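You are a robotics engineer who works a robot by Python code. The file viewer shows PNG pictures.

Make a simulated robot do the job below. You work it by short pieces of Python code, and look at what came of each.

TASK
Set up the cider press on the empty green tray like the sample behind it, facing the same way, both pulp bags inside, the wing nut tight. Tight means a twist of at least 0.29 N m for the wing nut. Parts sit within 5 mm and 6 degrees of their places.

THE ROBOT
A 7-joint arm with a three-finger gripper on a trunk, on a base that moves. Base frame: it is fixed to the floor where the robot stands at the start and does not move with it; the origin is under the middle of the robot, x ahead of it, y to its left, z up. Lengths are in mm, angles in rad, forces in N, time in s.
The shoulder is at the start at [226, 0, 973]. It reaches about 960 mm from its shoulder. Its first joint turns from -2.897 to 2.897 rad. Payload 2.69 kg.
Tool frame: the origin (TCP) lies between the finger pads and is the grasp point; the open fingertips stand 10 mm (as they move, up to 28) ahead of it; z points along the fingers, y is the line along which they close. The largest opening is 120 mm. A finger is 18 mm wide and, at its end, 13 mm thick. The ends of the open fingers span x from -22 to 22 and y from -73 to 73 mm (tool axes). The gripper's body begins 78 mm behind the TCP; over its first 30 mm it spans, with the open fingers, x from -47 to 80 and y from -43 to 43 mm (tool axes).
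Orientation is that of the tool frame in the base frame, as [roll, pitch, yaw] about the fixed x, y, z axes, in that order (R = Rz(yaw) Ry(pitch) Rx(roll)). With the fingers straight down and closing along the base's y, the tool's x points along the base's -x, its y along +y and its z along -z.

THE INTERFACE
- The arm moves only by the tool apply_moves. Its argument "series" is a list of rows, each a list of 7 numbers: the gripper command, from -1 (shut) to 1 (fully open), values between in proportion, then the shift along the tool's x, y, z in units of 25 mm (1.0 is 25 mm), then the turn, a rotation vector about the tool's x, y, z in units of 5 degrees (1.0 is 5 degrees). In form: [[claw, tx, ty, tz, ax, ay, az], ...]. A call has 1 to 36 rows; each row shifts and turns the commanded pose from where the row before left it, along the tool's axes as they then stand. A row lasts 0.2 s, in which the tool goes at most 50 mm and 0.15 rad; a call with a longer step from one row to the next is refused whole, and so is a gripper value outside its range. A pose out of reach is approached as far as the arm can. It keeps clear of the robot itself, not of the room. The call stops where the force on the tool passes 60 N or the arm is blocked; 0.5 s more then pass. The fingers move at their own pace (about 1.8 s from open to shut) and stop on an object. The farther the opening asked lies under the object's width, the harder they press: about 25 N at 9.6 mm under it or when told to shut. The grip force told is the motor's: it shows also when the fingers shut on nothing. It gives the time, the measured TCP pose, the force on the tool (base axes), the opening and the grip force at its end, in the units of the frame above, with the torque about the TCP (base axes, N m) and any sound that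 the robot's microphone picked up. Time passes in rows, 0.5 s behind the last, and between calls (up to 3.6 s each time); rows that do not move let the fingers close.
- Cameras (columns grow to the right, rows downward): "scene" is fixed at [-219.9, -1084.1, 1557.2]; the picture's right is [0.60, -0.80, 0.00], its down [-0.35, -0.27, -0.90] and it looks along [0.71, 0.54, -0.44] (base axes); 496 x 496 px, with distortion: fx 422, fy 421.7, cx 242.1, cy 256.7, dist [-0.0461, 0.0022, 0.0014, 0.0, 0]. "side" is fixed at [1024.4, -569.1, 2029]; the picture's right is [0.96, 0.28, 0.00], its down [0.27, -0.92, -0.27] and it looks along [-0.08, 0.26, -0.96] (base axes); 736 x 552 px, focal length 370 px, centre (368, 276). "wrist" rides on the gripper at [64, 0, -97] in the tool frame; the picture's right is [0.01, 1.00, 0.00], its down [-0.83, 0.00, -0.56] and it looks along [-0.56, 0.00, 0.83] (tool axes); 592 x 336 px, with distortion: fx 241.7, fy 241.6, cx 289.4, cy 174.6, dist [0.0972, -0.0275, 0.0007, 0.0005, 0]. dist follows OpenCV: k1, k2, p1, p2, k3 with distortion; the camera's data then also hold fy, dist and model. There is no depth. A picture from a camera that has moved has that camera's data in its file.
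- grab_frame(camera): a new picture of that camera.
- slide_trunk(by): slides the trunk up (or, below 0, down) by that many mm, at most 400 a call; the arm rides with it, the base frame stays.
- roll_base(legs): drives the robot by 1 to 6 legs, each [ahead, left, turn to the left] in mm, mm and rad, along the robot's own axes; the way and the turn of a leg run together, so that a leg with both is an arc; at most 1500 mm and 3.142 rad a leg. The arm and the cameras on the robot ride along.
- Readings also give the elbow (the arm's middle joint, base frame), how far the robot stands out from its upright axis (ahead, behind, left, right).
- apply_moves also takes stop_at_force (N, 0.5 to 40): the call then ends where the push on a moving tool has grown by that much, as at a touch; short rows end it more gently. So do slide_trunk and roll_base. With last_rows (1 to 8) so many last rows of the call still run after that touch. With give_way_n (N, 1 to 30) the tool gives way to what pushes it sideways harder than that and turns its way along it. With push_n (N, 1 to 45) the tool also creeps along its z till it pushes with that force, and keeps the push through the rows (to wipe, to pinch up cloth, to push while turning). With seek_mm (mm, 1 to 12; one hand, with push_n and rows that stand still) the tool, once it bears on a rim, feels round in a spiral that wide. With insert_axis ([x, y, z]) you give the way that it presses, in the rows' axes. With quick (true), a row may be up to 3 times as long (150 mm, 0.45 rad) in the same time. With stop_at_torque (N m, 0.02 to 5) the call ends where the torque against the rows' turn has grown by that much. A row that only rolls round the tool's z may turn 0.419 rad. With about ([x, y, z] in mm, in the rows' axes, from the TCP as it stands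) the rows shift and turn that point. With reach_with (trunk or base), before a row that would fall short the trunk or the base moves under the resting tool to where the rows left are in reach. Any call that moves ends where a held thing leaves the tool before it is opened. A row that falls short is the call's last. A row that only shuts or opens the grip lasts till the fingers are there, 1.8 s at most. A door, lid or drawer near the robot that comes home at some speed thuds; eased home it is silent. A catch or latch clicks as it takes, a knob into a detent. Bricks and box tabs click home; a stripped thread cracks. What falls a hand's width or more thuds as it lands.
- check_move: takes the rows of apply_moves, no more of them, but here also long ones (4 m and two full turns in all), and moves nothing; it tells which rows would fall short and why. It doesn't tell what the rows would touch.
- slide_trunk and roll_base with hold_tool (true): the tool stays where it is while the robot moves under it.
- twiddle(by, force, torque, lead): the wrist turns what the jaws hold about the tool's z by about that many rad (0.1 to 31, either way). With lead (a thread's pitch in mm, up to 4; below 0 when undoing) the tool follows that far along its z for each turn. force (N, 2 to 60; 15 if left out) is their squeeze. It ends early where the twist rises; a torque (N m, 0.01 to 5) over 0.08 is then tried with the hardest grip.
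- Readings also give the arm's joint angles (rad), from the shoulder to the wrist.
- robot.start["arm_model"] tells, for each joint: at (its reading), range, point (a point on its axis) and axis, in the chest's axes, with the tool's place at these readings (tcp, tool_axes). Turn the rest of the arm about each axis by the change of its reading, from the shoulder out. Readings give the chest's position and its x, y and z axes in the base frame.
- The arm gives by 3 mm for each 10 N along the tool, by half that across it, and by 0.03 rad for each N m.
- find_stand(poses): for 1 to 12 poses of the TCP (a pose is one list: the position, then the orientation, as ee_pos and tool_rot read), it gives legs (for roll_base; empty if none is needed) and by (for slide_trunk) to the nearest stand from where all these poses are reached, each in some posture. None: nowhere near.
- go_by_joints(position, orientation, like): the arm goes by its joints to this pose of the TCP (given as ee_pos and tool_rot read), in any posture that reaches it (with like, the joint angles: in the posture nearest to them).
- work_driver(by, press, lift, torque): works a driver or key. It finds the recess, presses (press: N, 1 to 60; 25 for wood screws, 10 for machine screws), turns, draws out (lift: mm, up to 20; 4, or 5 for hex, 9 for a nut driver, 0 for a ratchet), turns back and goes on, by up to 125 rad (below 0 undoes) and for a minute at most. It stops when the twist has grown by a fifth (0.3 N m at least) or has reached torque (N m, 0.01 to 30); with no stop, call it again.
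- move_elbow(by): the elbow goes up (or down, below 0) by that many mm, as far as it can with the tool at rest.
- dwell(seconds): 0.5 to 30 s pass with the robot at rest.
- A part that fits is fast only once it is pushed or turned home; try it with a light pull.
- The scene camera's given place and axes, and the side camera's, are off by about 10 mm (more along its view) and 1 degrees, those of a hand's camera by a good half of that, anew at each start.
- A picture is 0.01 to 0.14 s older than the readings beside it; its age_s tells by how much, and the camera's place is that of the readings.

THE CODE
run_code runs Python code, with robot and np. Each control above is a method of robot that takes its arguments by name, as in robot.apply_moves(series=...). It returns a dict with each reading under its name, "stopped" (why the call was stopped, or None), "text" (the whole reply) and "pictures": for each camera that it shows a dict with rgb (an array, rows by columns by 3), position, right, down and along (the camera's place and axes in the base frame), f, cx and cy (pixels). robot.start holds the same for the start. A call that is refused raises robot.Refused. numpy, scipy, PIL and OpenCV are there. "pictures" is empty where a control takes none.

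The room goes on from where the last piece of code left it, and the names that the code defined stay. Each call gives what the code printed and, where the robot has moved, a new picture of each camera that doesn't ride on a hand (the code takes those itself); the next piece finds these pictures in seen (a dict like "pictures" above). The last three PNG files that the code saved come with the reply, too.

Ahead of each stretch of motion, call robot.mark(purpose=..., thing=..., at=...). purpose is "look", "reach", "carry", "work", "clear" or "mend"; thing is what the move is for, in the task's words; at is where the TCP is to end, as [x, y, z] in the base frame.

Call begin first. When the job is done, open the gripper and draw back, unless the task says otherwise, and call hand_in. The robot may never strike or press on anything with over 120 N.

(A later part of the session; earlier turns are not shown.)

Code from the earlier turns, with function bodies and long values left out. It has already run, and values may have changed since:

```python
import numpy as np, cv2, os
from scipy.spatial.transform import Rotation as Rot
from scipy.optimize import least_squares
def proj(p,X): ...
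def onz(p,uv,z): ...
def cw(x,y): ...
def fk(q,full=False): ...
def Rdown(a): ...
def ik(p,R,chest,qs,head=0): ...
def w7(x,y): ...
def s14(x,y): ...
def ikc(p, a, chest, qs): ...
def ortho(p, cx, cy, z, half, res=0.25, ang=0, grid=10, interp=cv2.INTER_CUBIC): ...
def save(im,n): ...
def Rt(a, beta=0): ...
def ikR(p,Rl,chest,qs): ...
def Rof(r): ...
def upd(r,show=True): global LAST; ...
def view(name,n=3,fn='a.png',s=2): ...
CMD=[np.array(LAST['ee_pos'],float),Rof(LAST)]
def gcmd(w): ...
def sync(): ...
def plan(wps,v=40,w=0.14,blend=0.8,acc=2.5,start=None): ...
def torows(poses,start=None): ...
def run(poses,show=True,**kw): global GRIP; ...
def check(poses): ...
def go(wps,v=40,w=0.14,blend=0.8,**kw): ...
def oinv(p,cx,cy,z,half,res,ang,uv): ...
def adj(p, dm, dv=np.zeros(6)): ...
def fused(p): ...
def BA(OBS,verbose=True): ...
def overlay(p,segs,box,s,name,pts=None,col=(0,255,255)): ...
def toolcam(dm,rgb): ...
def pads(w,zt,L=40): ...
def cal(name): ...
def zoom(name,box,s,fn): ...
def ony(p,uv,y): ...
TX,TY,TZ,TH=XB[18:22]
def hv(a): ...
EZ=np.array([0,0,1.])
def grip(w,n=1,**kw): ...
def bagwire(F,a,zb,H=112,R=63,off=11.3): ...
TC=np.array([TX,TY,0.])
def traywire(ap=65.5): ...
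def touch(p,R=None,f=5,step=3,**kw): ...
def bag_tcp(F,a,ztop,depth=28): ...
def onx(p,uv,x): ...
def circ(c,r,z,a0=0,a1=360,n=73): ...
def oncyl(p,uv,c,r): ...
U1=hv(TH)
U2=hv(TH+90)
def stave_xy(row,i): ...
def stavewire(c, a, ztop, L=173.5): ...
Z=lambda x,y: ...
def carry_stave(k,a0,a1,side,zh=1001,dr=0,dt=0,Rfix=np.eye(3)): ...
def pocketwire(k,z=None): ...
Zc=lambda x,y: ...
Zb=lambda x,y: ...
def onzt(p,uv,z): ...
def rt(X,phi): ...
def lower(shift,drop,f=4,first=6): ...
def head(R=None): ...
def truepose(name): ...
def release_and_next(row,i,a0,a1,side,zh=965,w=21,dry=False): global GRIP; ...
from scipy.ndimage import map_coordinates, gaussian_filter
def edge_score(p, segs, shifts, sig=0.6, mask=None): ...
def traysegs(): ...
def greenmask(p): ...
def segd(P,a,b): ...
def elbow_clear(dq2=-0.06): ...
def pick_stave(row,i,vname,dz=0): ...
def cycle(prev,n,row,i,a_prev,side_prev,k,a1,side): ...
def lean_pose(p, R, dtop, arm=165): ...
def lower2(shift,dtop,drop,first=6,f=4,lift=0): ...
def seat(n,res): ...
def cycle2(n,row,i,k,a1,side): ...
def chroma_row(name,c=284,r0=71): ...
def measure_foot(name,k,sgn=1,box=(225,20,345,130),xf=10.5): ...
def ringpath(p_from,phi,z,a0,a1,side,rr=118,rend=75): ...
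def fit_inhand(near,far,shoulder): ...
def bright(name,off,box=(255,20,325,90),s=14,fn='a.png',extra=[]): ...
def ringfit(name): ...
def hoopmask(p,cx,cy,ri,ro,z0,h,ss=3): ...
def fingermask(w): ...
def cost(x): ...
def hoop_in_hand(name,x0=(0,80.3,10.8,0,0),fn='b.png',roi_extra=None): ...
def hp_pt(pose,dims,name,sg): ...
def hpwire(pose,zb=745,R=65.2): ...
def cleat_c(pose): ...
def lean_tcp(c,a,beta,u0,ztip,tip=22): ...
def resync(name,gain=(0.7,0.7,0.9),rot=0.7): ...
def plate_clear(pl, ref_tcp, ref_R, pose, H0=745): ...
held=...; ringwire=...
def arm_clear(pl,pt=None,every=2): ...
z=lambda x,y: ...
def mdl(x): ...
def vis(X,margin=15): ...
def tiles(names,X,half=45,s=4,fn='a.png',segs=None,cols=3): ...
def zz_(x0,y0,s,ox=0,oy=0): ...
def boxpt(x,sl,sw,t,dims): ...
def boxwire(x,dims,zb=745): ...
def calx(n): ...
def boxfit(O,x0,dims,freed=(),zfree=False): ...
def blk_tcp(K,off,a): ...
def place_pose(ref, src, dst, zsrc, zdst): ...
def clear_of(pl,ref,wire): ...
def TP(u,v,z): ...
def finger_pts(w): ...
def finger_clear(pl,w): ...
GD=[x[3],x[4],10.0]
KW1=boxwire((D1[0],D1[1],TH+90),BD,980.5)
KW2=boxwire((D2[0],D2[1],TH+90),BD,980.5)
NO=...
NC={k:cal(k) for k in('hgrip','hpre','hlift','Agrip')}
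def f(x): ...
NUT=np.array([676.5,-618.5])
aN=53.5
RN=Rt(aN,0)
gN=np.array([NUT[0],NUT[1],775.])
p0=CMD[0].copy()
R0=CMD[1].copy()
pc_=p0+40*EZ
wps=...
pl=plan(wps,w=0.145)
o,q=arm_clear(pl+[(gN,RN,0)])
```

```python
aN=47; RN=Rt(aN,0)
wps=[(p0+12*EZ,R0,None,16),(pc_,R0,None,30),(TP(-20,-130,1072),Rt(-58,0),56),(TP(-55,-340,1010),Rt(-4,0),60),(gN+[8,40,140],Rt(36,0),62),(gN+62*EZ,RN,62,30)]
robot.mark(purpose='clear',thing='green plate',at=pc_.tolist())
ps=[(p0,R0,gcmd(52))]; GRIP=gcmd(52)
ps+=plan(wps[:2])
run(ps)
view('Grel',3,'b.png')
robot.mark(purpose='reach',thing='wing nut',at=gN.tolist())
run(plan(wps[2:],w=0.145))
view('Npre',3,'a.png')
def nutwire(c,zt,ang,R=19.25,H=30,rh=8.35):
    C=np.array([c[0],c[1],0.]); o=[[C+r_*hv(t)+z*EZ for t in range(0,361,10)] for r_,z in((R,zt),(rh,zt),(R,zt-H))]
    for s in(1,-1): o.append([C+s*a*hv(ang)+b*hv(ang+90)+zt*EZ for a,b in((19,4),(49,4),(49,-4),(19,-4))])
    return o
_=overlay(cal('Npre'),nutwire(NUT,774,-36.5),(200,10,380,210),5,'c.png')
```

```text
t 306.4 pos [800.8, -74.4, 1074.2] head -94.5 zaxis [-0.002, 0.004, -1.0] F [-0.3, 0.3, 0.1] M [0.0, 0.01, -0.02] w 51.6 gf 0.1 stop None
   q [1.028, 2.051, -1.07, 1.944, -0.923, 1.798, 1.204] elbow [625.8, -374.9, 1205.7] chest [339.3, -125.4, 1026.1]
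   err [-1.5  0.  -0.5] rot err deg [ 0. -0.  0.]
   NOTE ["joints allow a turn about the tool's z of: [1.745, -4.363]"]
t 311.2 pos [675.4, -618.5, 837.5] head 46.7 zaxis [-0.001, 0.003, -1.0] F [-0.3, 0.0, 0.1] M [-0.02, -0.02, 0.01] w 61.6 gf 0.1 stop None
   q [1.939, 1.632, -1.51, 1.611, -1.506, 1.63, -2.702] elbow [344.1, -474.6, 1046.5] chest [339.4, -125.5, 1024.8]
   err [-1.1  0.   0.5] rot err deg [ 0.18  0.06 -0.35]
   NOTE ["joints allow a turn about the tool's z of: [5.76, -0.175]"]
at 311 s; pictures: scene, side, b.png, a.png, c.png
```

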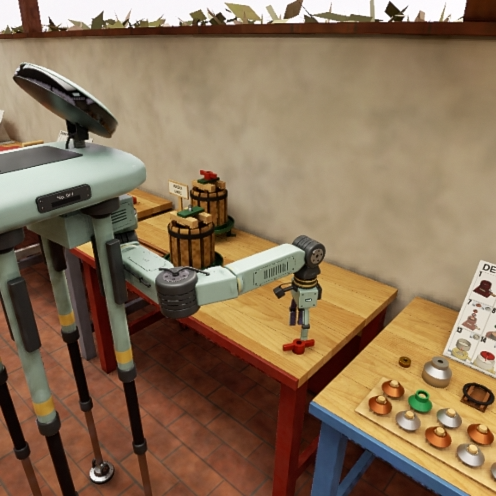

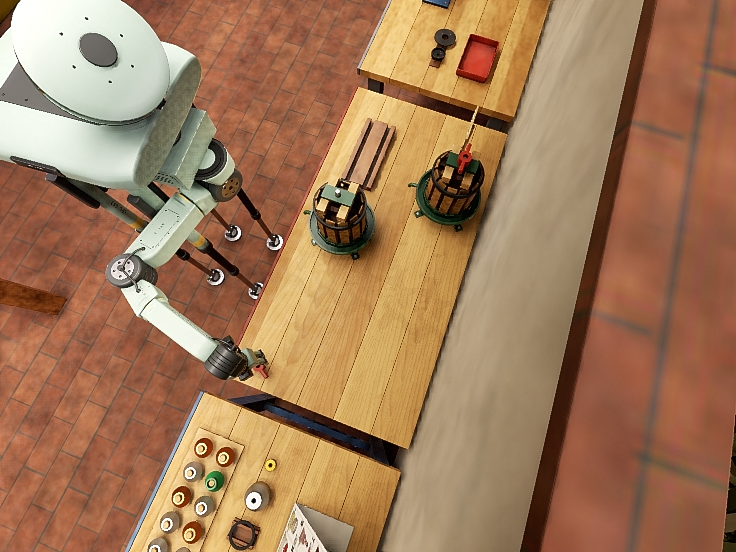

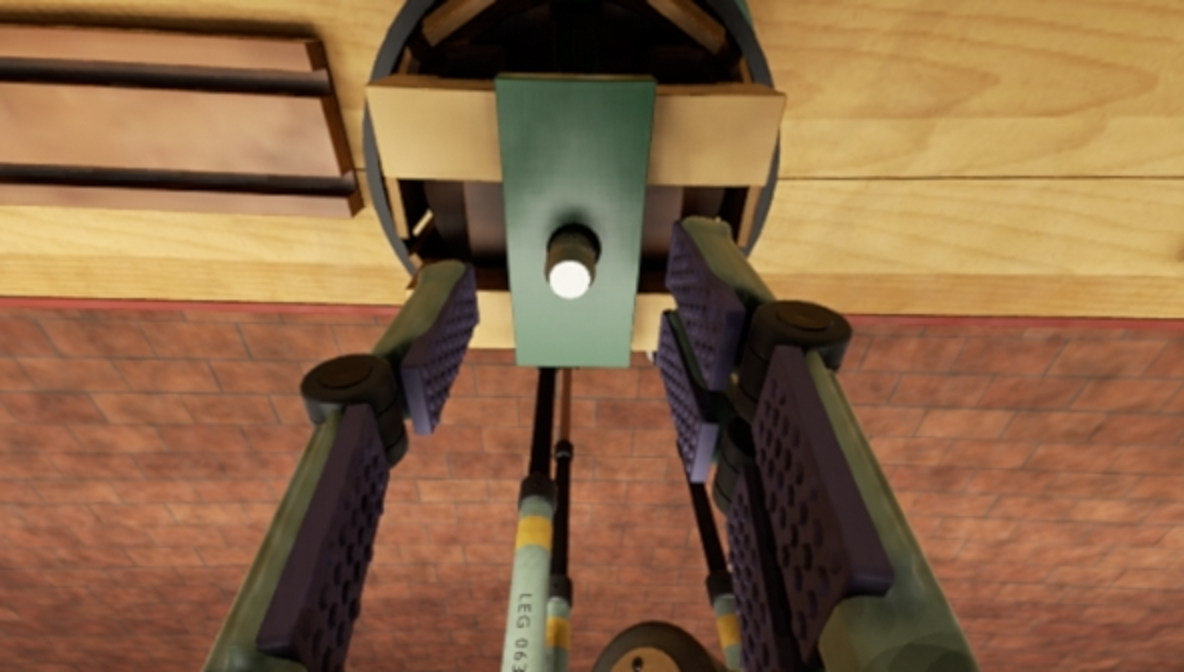

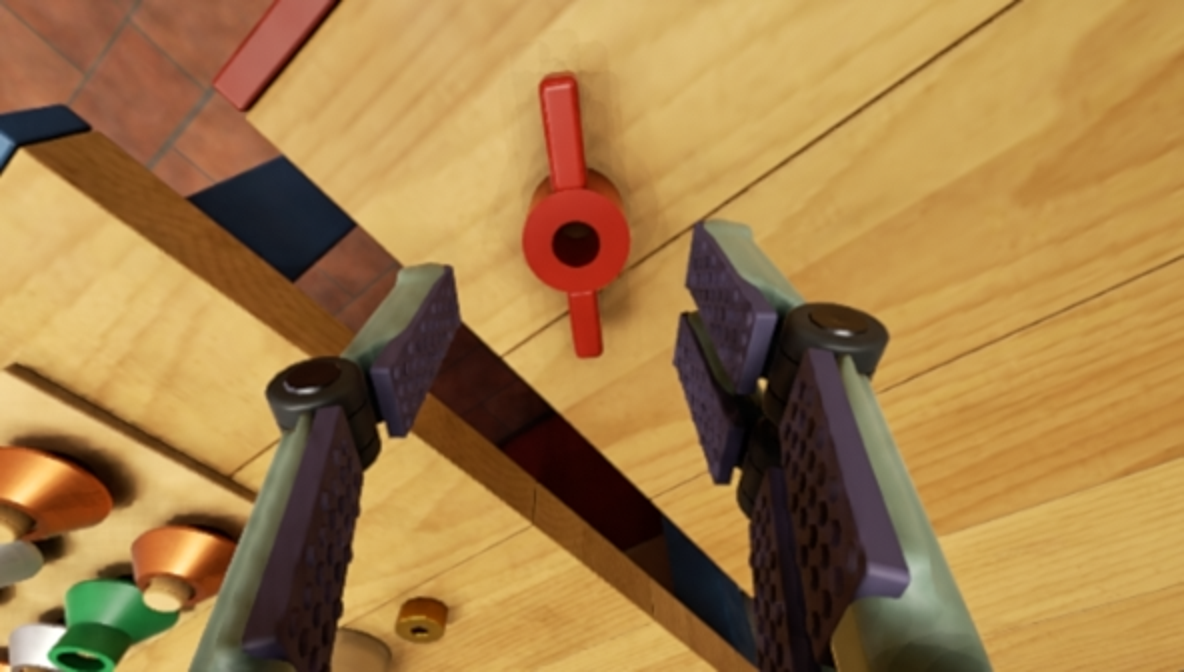

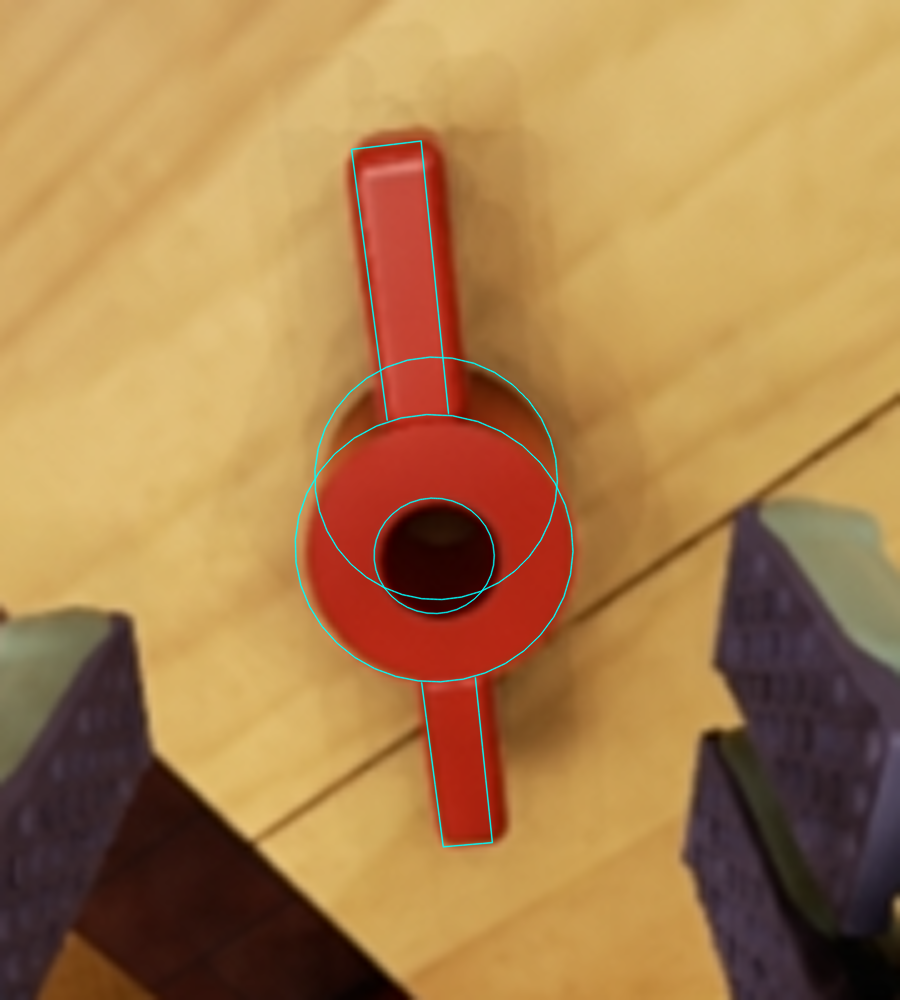

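```python
tk=zz_(200,10,5)
NO2=NO+[('Npre','hole',[tk(*u) for u in[(381,558),(499,558),(440,502),(440,616)]]),('Npre','top',[tk(*u) for u in[(305,553),(576,553),(440,418),(440,682)]]),('Npre','base',[tk(*u) for u in[(340,405),(520,388),(475,370)]])]
NC['Npre']=cal('Npre')
def nutres(x,NO_):
    cx,cy,zt,zb,R,rh=x; out=[]
    for c,k,us in NO_:
        for u in us:
            X=onz(NC[c],u,zb if k=='base' else zt); out.append((np.hypot(X[0]-cx,X[1]-cy)-(rh if k=='hole' else R))*(2 if c=='Npre' else 1))
    return out
s=least_squares(lambda x:nutres(x,NO2),[679,-616,777,745,19,8]); print(np.round(s.x,2),np.round(s.fun,1))
for zt in(771,773,775):
    s2=least_squares(lambda y:nutres([y[0],y[1],zt,y[2],y[3],y[4]],NO2[-3:]),[679,-616,745,19,8]); print(zt,np.round(s2.x,2))
# spindle top: white disc in two views
def disc(nm,box):
    p=cal(nm); x0,y0,x1,y1=box; g=cv2.resize(p['rgb'][y0:y1,x0:x1].min(2),None,fx=8,fy=8,interpolation=cv2.INTER_CUBIC)
    cs_,_=cv2.findContours((g>165).astype(np.uint8),cv2.RETR_EXTERNAL,cv2.CHAIN_APPROX_NONE); c=max(cs_,key=len)[:,0,:]
    return p,(c+.5)/8-.5+[x0,y0]
DS=[disc('Gdown',(262,162,300,195)),disc('Grel',(268,124,302,153))]
def f(x): return np.concatenate([[np.linalg.norm(onz(p,u,x[2])[:2]-x[:2])-x[3] for u in us[::8]] for p,us in DS])
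s=least_squares(f,[TC[0],TC[1],1041,6]); print(s.x,rt(s.x[:3],TH),np.std(s.fun))
for p,us in DS:
    for z in (1040,1042): print(z,rt(np.mean([onz(p,u,z) for u in us],0),TH))
_=overlay(cal('Grel'),boxwire((TC[0],TC[1],TH),GD,1009)+KW1[1:2]+KW2[1:2],(170,20,410,200),5,'b.png')
```

```text
[ 677.24 -618.3   773.07  743.98   19.01    8.29] [-0.2  0.7  1.  -0.7 -0.5  0.   0.9 -0.9  0.9  0.6  1.2 -0.  -0.2  0.3 -0.9 -0.4  0.1  0.8 -0.8  0.3 -0.4 -0.4  1.6 -1.2 -1.6  1.4  0.9 -1.1 -1.1
  1.3 -1.4 -1.8 -1.7 -0.5  0.4 -0.9  1.  -0.8  0.4 -0.2  0.8  1.5  0.9 -0.9]
771 [ 678.16 -619.01  740.35   19.41    8.4 ]
773 [ 677.59 -618.46  742.72   19.17    8.29]
775 [ 677.01 -617.91  745.09   18.93    8.19]
[ 800.41  -72.84 1041.06    6.05] [  -1.6     0.64 1041.06] 0.29869331591461257
1040 [  -2.25    1.05 1040.  ]
1042 [  -0.83    0.98 1042.  ]
1040 [  -2.04    0.28 1040.  ]
1042 [  -1.06    0.24 1042.  ]
at 311 s; pictures: b.png
```

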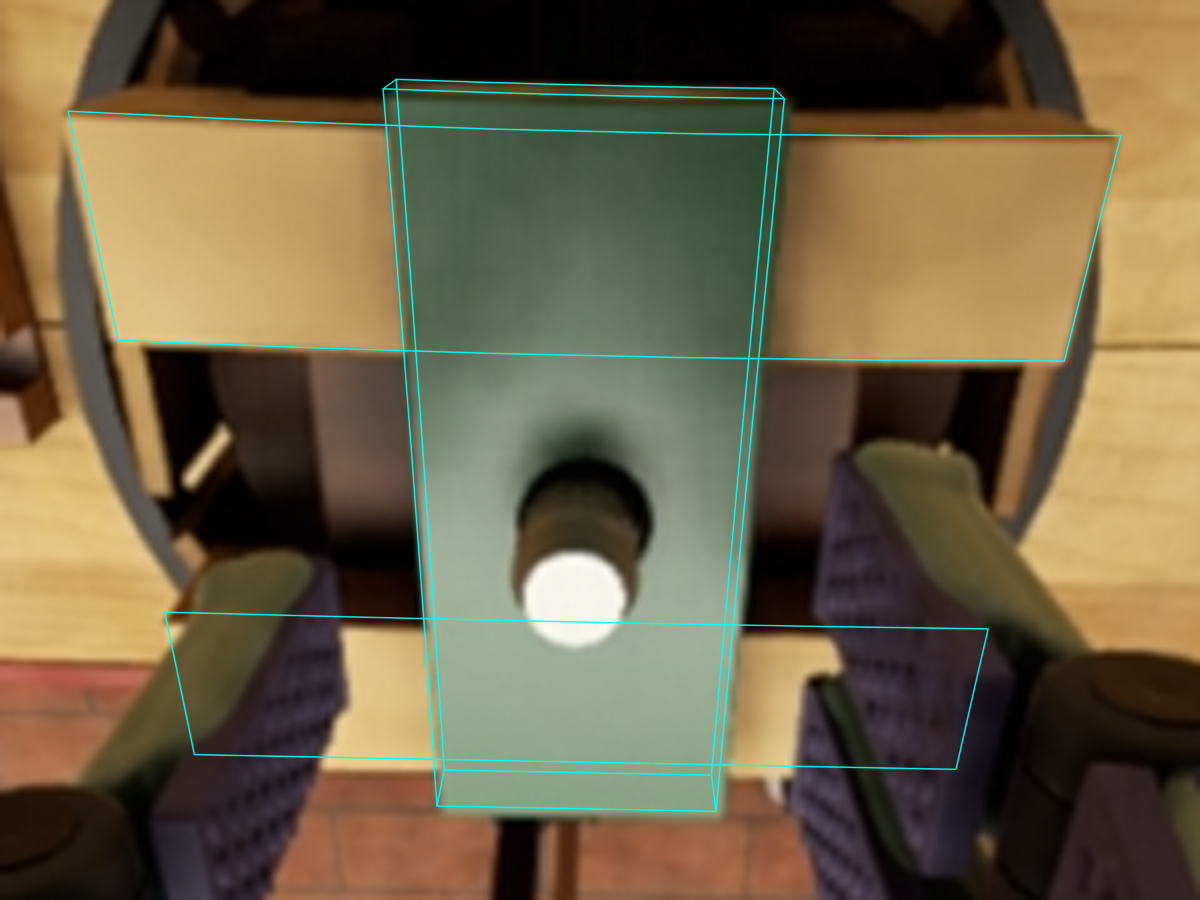

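```python
NUT=np.array([677.3,-618.3]); gN=np.array([NUT[0],NUT[1],774.]); aN=48; RN=Rt(aN,0)
tp,tR=truepose('Npre'); e=(tp-CMD[0])*np.array([0.5,0.5,1])+[0,0,-0.5]; print(e,tp)
pl=plan([(gN-e+25*EZ,RN,54,25),(gN-e,RN,49,14)])
pl.append((pl[-1][0],pl[-1][1],-1.0))
run(pl)
view('Ngrip',3,'a.png'); print(truepose('Ngrip')[0]-gN)
_=overlay(cal('Ngrip'),nutwire(NUT,773.5,-36.5,R=19),(195,50,375,270),5,'b.png')
```

```text
[-0.45  0.08 -0.51] [ 675.6  -618.34  836.99]
t 313.3 pos [676.4, -618.6, 774.9] head 47.8 zaxis [0.004, -0.0, -1.0] F [-0.3, -0.9, 0.3] M [-0.01, 0.0, -0.01] w 36.1 gf 24.9 stop None
   q [1.943, 1.557, -1.592, 1.623, -1.587, 1.546, -2.717] elbow [343.1, -472.4, 1017.5] chest [339.4, -125.6, 1024.8]
   err [-1.35 -0.22  0.39] rot err deg [-0.01 -0.23 -0.2 ]
   NOTE ["joints allow a turn about the tool's z of: [5.76, -0.175]"]
[-1.47 -0.29  1.45]
at 313 s; pictures: scene, side, a.png, b.png
```

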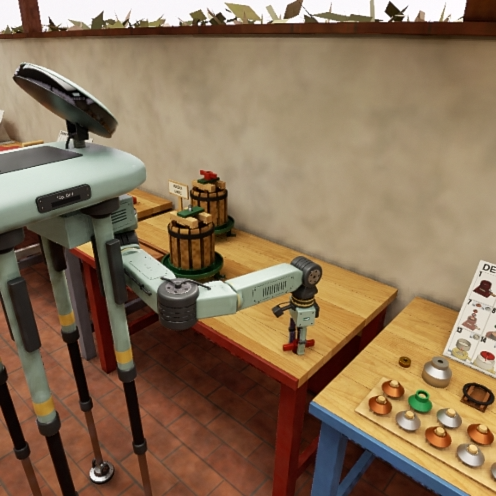

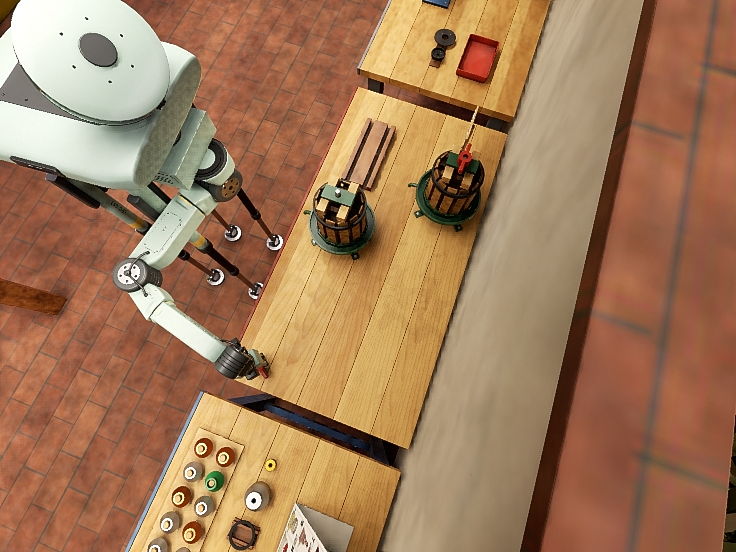

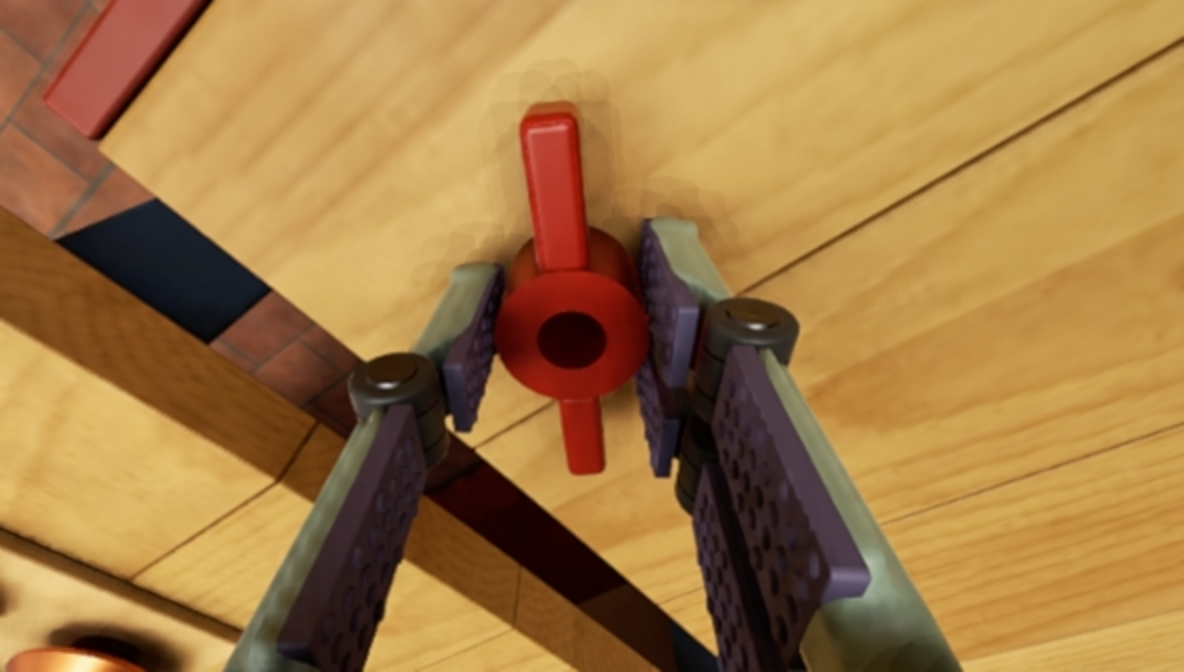

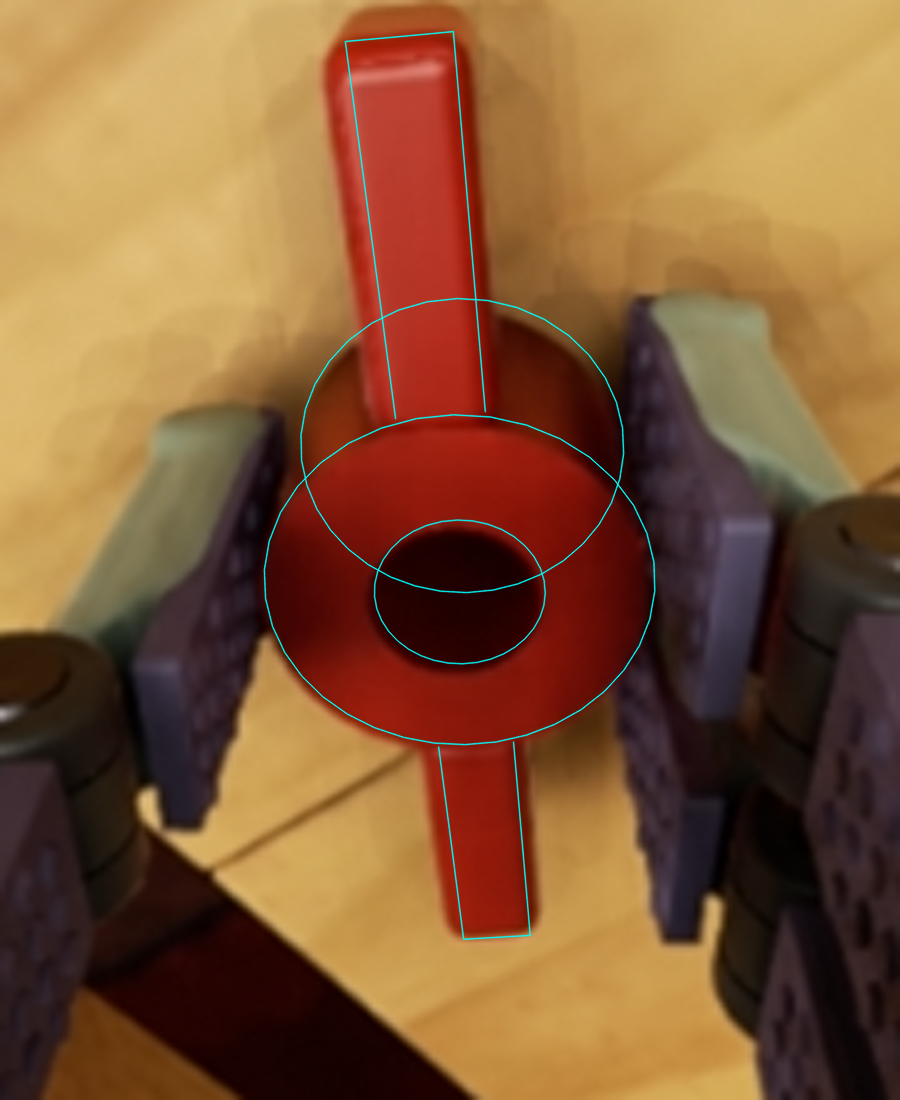

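```python
tk=zz_(195,50,5); NC['Ngrip']=cal('Ngrip')
NG=[('Ngrip','hole',[tk(*u) for u in[(370,600),(543,600),(456,529),(458,672)]]),('Ngrip','top',[tk(*u) for u in[(262,590),(652,590),(455,424),(400,744),(530,737)]]),('Ngrip','base',[tk(*u) for u in[(350,350),(530,325),(590,372)]])]
tp,tR=truepose('Ngrip')
for zt in(772,773.5,775):
    s2=least_squares(lambda y:nutres([y[0],y[1],zt,y[2],y[3],y[4]],NG),[679,-616,745,19,8]); print(zt,np.round(s2.x,2),'in tool',(np.r_[s2.x[:2],zt]-tp)@tR)
SP=np.array([TC[0],TC[1],0.])-0.6*U1+0.4*U2
aS=128; RS=Rt(aS,0)
hov=SP+EZ*(1041+7+(tp[2]-744))
print(hov)
wps=[(CMD[0]+[0,0,35],RN,None,25),(TP(-60,-380,960),Rt(70,0),None),(TP(-25,-150,1085),Rt(108,0),None),(hov-6*U1-40*U2+7*EZ,Rt(124,0),None,35),(hov,RS,None,18)]
pl=plan(wps); o,q=arm_clear(pl); print([x[0] for x in o],q); print(check(pl),len(pl))
print(clear_of(pl,'Ngrip',nutwire(NUT,773.5,-36.5)))
tail=[(hov-15*EZ,Rt(aS-22*i,0),-1) for i in range(15)]
print(check(pl+tail))
```

```text
772 [ 678.56 -619.79  742.76   19.25    8.57] in tool [-2.83  0.94  3.46]
773.5 [ 677.84 -619.13  744.7    18.96    8.44] in tool [-1.85  0.95  1.96]
775 [ 677.12 -618.46  746.63   18.67    8.31] in tool [-0.87  0.96  0.45]
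[ 801.39  -73.16 1079.45]
[366, 366, 366, 366, 366, 359, 330, 316, 293, 271, 259, 257] [ 0.98  2.   -1.03  1.93 -0.95  1.87 -2.63]
every row is in reach 22
[(747, 536), (762, 536), (785, 525), (811, 499), (837, 469), (863, 439), (889, 409), (914, 379), (936, 346), (955, 312), (974, 277), (993, 242), (1012, 206), (1030, 168), (1046, 130), (1053, 93), (1053, 58), (1054, 29), (1052, 9), (1049, 3), (1048, 6), (1047, 6)]
every row is in reach
at 313 s; pictures: scene, side
```

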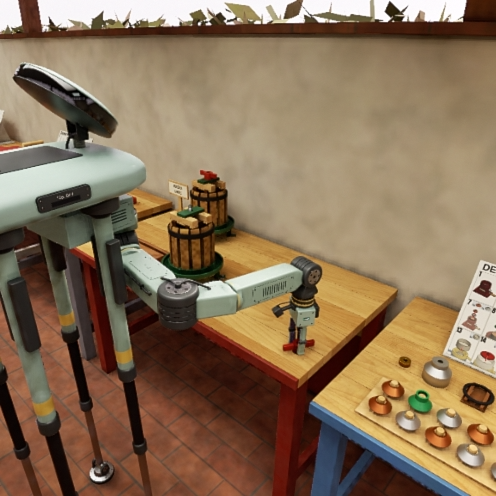

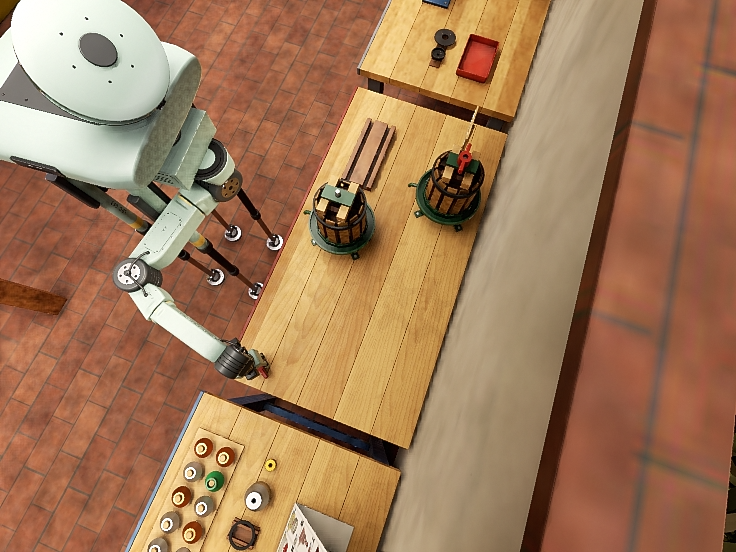

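```python
SP=TP(-1.0,0.5,0); NOFF=np.array([-1.3,0.95,0])
def nut_tcp(a,z,off=None,sp=None):
    off=NOFF if off is None else off; sp=SP if sp is None else sp
    p=sp-Rt(a,0)@off; p[2]=z; return p
hov=nut_tcp(aS,1078.5)
wps=[(CMD[0]+[0,0,35],RN,None,25),(TP(-60,-380,960),Rt(70,0),None),(TP(-25,-150,1085),Rt(108,0),None),(hov-6*U1-40*U2+7*EZ,Rt(124,0),None,35),(hov,RS,None,18)]
robot.mark(purpose='carry',thing='wing nut',at=(hov-18*EZ).tolist())
run(plan(wps))
view('Nhov',3,'a.png')
NW=nutwire((677.6,-618.9),774,-36.5,R=18.9)
Wh=held('Nhov','Ngrip',NW); print(rt(np.mean(Wh[2][:-1],0),TH))
pG=cal('Grel'); 
_=overlay(cal('Nhov'),Wh+boxwire((TC[0]-0.8,TC[1]-0.1,TH),GD,1009)[1:2]+KW1[1:2]+KW2[1:2]+ringwire(),(150,0,430,260),4,'b.png')
```

```text
t 318.2 pos [801.8, -75.2, 1077.8] head 127.6 zaxis [0.0, -0.005, -1.0] F [0.3, 0.3, -2.8] M [0.0, 0.0, 0.01] w 36.1 gf 25.0 stop None
   q [1.005, 2.025, -1.049, 1.937, -0.941, 1.84, -2.649] elbow [633.5, -373.9, 1198.8] chest [339.5, -125.6, 1025.0]
   err [ 1.24 -0.62 -0.7 ] rot err deg [-0.31 -0.03 -0.44]
   NOTE ["joints allow a turn about the tool's z of: [5.76, -0.349]"]
[   0.23   -0.08 1046.26]
at 318 s; pictures: scene, side, a.png, b.png
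```

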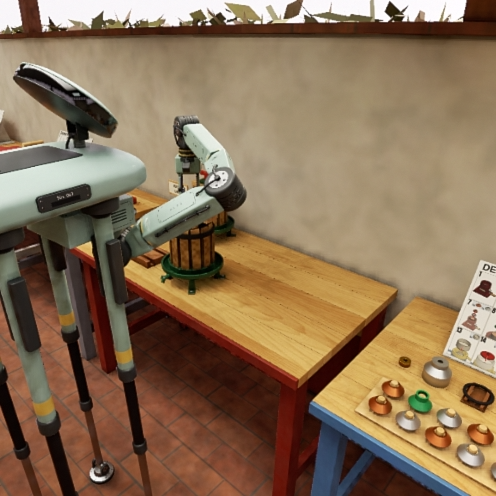

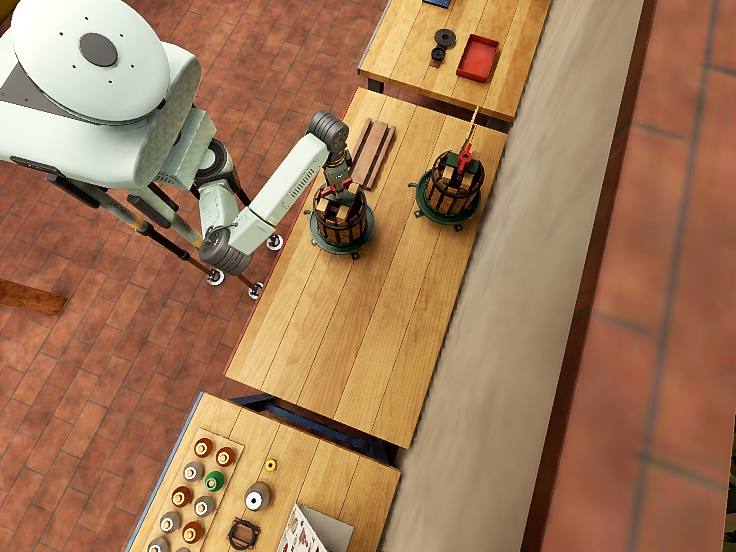

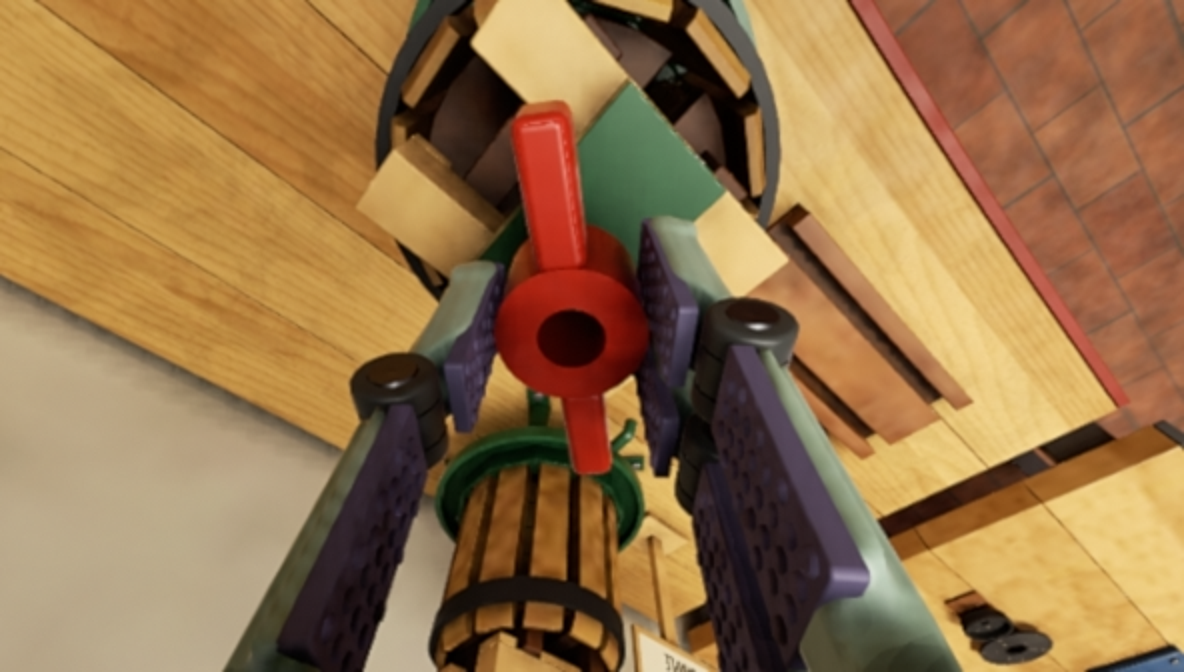

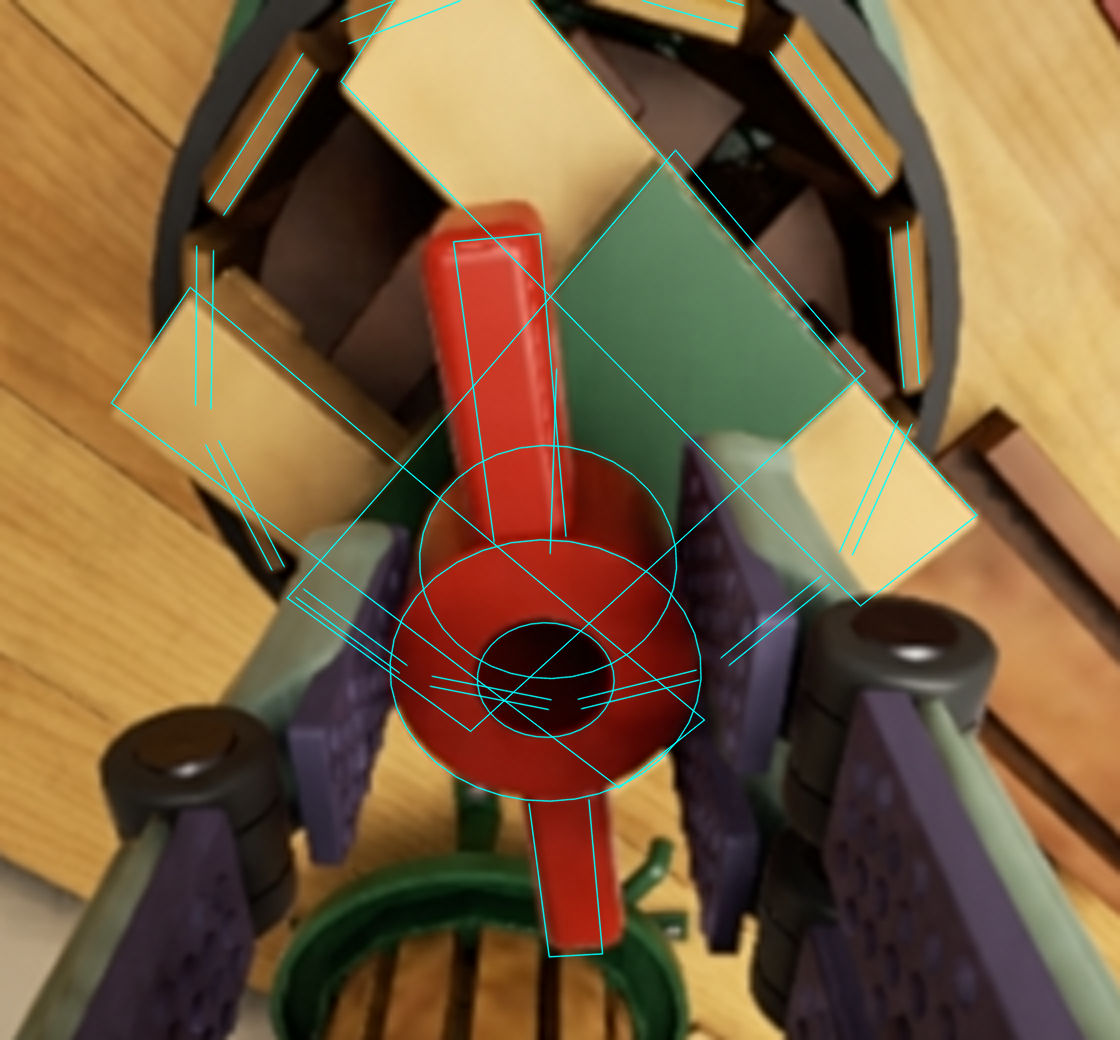

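```python
p0=CMD[0].copy(); sh=-0.3*U1+0.4*U2
ps=[(p0+sh-2*EZ,RS,GRIP)]+[(p0+sh-EZ*(2+3*(i+1)),RS,GRIP) for i in range(7)]
r=run(ps,stop_at_force=5)
view('Ndown',3,'a.png')
Wh=held('Ndown','Ngrip',NW); print(rt(np.mean(Wh[2][:-1],0),TH)); print(r['text'])
```

```text
t 319.6 pos [800.5, -74.4, 1069.0] head 127.4 zaxis [-0.0, -0.003, -1.0] F [1.9, -2.0, -2.9] M [-0.03, -0.04, -0.01] w 36.1 gf 25.2 stop stopped in row 5: the force on the tool changed by as much as was asked; the commanded pose now lies on the row's line, as far along as the tool got
   q [1.007, 2.014, -1.058, 1.957, -0.951, 1.829, -2.641] elbow [635.0, -376.5, 1191.9] chest [339.6, -125.7, 1025.0]
STOPPED: stopped in row 5: the force on the tool changed by as much as was asked; the commanded pose now lies on the row's line, as far along as the tool got
[  -0.56    0.63 1037.77]
time: 319.6
ee_pos: [800.5, -74.4, 1069.0]
tool_rot: [-3.139, -0.002, -2.488]
contact_force: [1.9, -2.0, -2.9]
moment: [-0.03, -0.04, -0.01]
grip_width: 36.1
grip_force: 25.2
joint angles: [1.007, 2.014, -1.058, 1.957, -0.951, 1.829, -2.641]
elbow: [635.0, -376.5, 1191.9]
joints allow a turn about the tool's z of: [5.76, -0.349]
trunk travel left (down, up): [-602.0, 11.0]
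robot x, y, heading: [213.0, -128.6, 0.003]
stands out: [637.0, 306.0, 306.0, 318.0]
chest position: [339.6, -125.7, 1025.0]
chest axes: [[1.0, 0.0063, -0.0003], [-0.0063, 1.0, 0.0002], [0.0003, -0.0002, 1.0]]
stopped in row 5: the force on the tool changed by as much as was asked; the commanded pose now lies on the row's line, as far along as the tool got
at 320 s; pictures: scene, side, a.png
```

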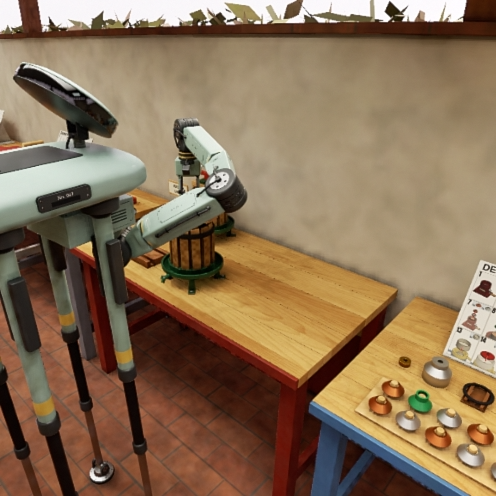

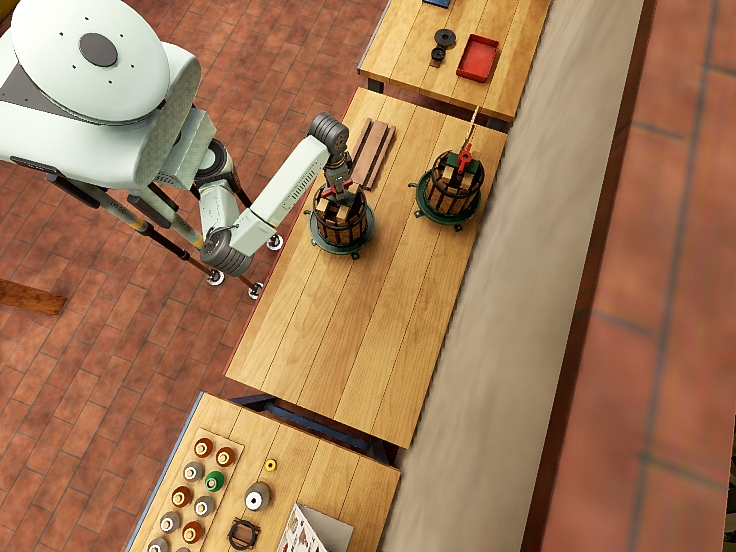

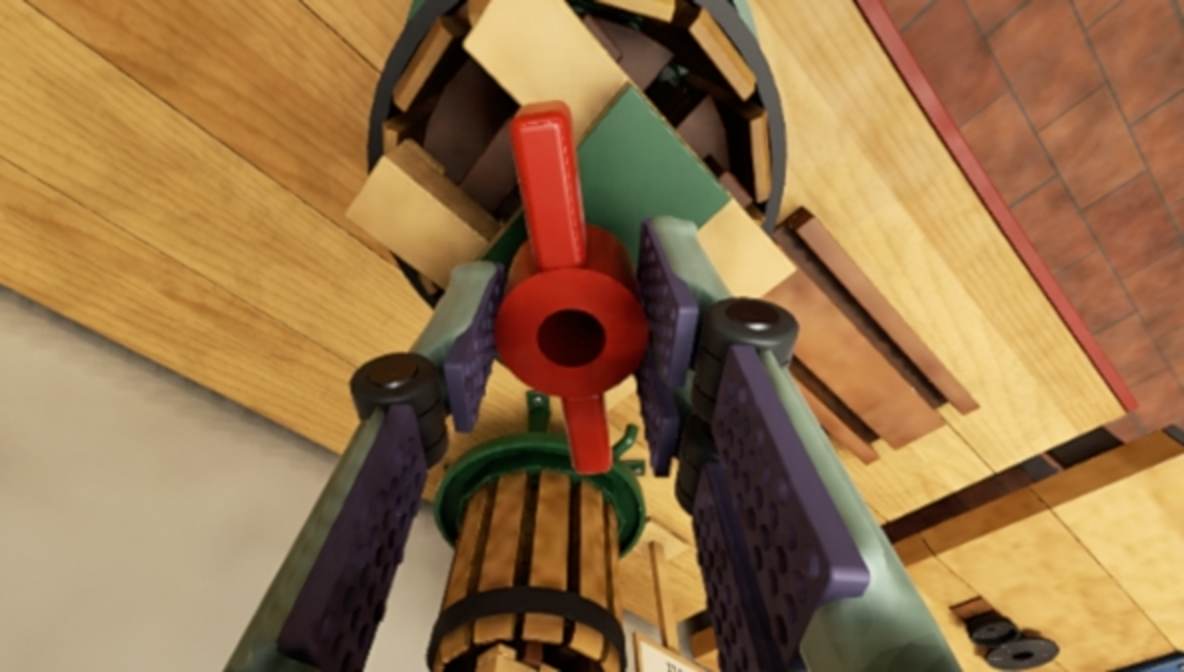

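```python
p0=CMD[0].copy(); R0=CMD[1].copy(); sh=np.array([0.55,-0.6,0])
ps=[(p0+sh-0.5*EZ,R0,GRIP)]+[(p0+sh-EZ*(0.5+2*(i+1)),R0,GRIP) for i in range(7)]
r=run(ps,stop_at_force=7)
view('Ndown2',3,'a.png')
Wh=held('Ndown2','Ngrip',NW); print(rt(np.mean(Wh[2][:-1],0),TH))
```

```text
t 320.9 pos [800.6, -74.4, 1069.0] head 127.4 zaxis [-0.0, -0.003, -1.0] F [-0.8, 0.1, -2.0] M [0.01, -0.06, -0.05] w 36.1 gf 25.0 stop stopped in row 4: the force on the tool changed by as much as was asked; the commanded pose now lies on the row's line, as far along as the tool got
   q [1.005, 2.012, -1.058, 1.957, -0.953, 1.829, -2.641] elbow [638.4, -372.9, 1197.1] chest [339.4, -125.5, 1024.9]
STOPPED: stopped in row 4: the force on the tool changed by as much as was asked; the commanded pose now lies on the row's line, as far along as the tool got
[  -0.53    0.62 1037.77]
at 321 s; pictures: scene, side, a.png
```

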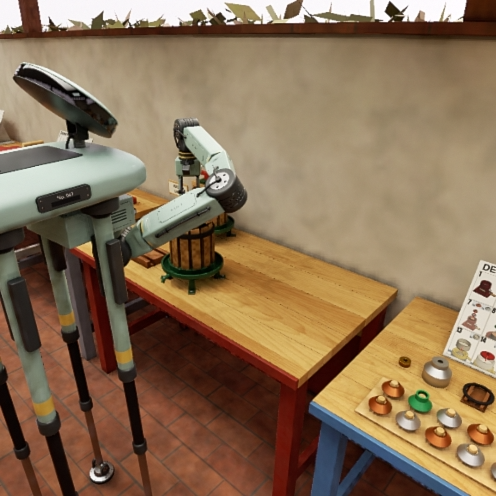

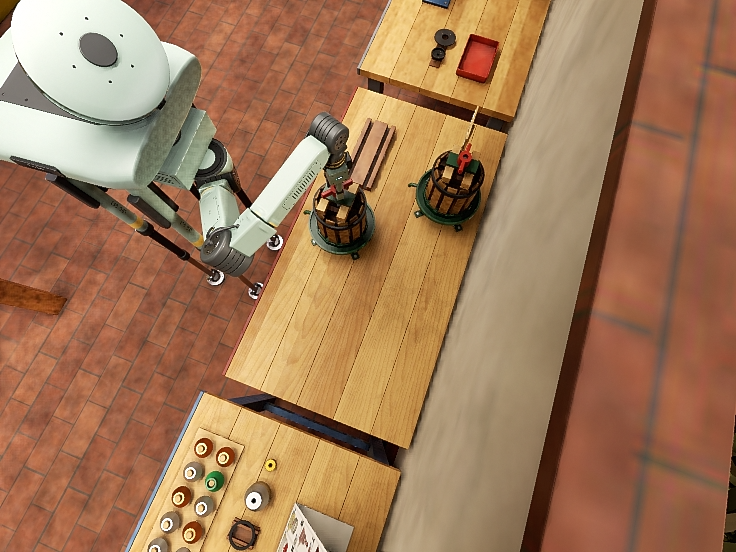

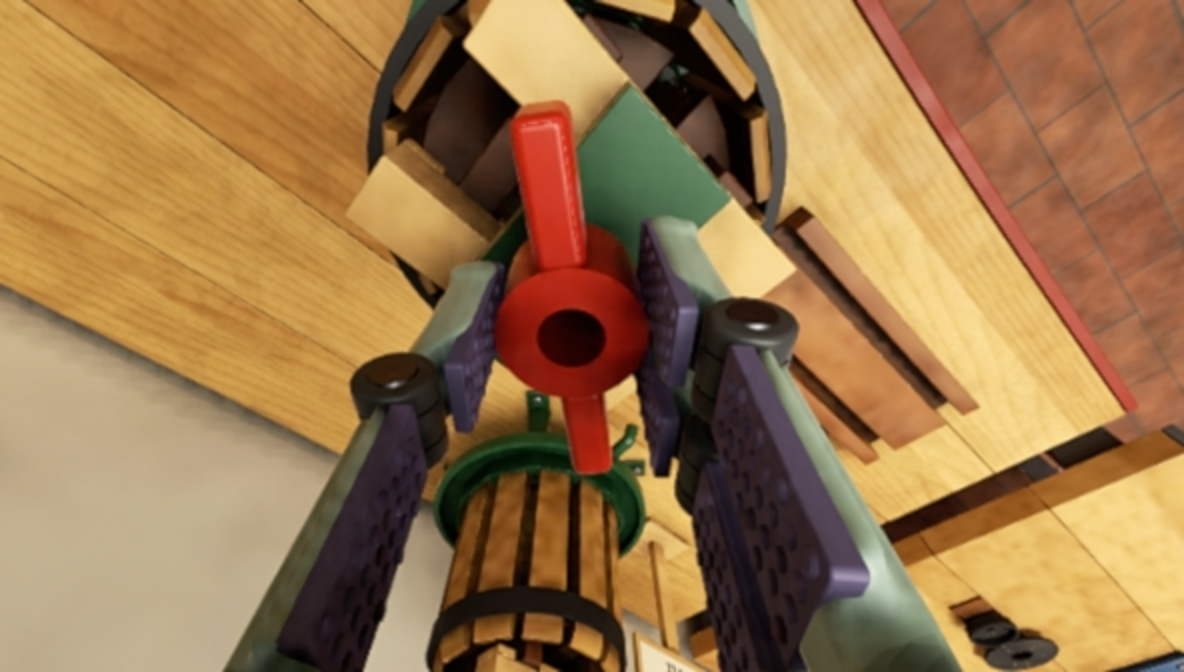

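```python
def Rzt(d): return Rot.from_euler('z',np.radians(d)).as_matrix()
def ease(total,step):
    n=int(np.ceil(abs(total)/step))+1; w=np.ones(n); w[0]=w[-1]=0.5
    return np.cumsum(w)/w.sum()*total
def turn_poses(deg,push=0.,step=22,off=None,g=-1.0,start=None,lead=4.0):
    off=NOFF if off is None else off
    p0,R0=CMD if start is None else start; ps=[]
    for i,a in enumerate(ease(deg,step)):
        R=R0@Rzt(a); ps.append((p0+R0@off-R@off+R0[:,2]*(push+lead*a/360),R,g))
    return ps
robot.mark(purpose='work',thing='wing nut',at=[float(SP[0]),float(SP[1]),1065.5])
ps=turn_poses(314,push=1.2,step=20)
print(len(ps),np.round(torows(ps)[1],3))
r=run(ps,stop_at_torque=0.25); print(r['text'])
view('N1',3,'a.png')
```

```text
17 [-1.    0.01  0.02  0.01 -0.    0.    3.92]
t 324.7 pos [802.2, -74.4, 1066.6] head 173.9 zaxis [0.003, 0.003, -1.0] F [-1.1, 2.6, 3.1] M [0.04, -0.02, 0.06] w 36.1 gf 24.8 stop None
   q [1.068, 2.103, -1.108, 1.962, -0.899, 1.733, 2.763] elbow [614.5, -370.1, 1220.4] chest [339.3, -125.3, 1024.7]
   err [ 0.35 -0.13  2.29] rot err deg [ 0.34 -0.17  0.47]
   NOTE ["joints allow a turn about the tool's z of: [0.175, -5.934]"]
time: 324.7
ee_pos: [802.2, -74.4, 1066.6]
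tool_rot: [-3.139, 0.003, -1.677]
contact_force: [-1.1, 2.6, 3.1]
moment: [0.04, -0.02, 0.06]
grip_width: 36.1
grip_force: 24.8
joint angles: [1.068, 2.103, -1.108, 1.962, -0.899, 1.733, 2.763]
elbow: [614.5, -370.1, 1220.4]
joints allow a turn about the tool's z of: [0.175, -5.934]
trunk travel left (down, up): [-602.0, 11.0]
robot x, y, heading: [213.0, -128.5, 0.003]
stands out: [639.0, 306.0, 306.0, 320.0]
chest position: [339.3, -125.3, 1024.7]
chest axes: [[1.0, 0.0065, 0.0001], [-0.0065, 1.0, -0.0002], [-0.0001, 0.0002, 1.0]]
at 325 s; pictures: scene, side, a.png
```

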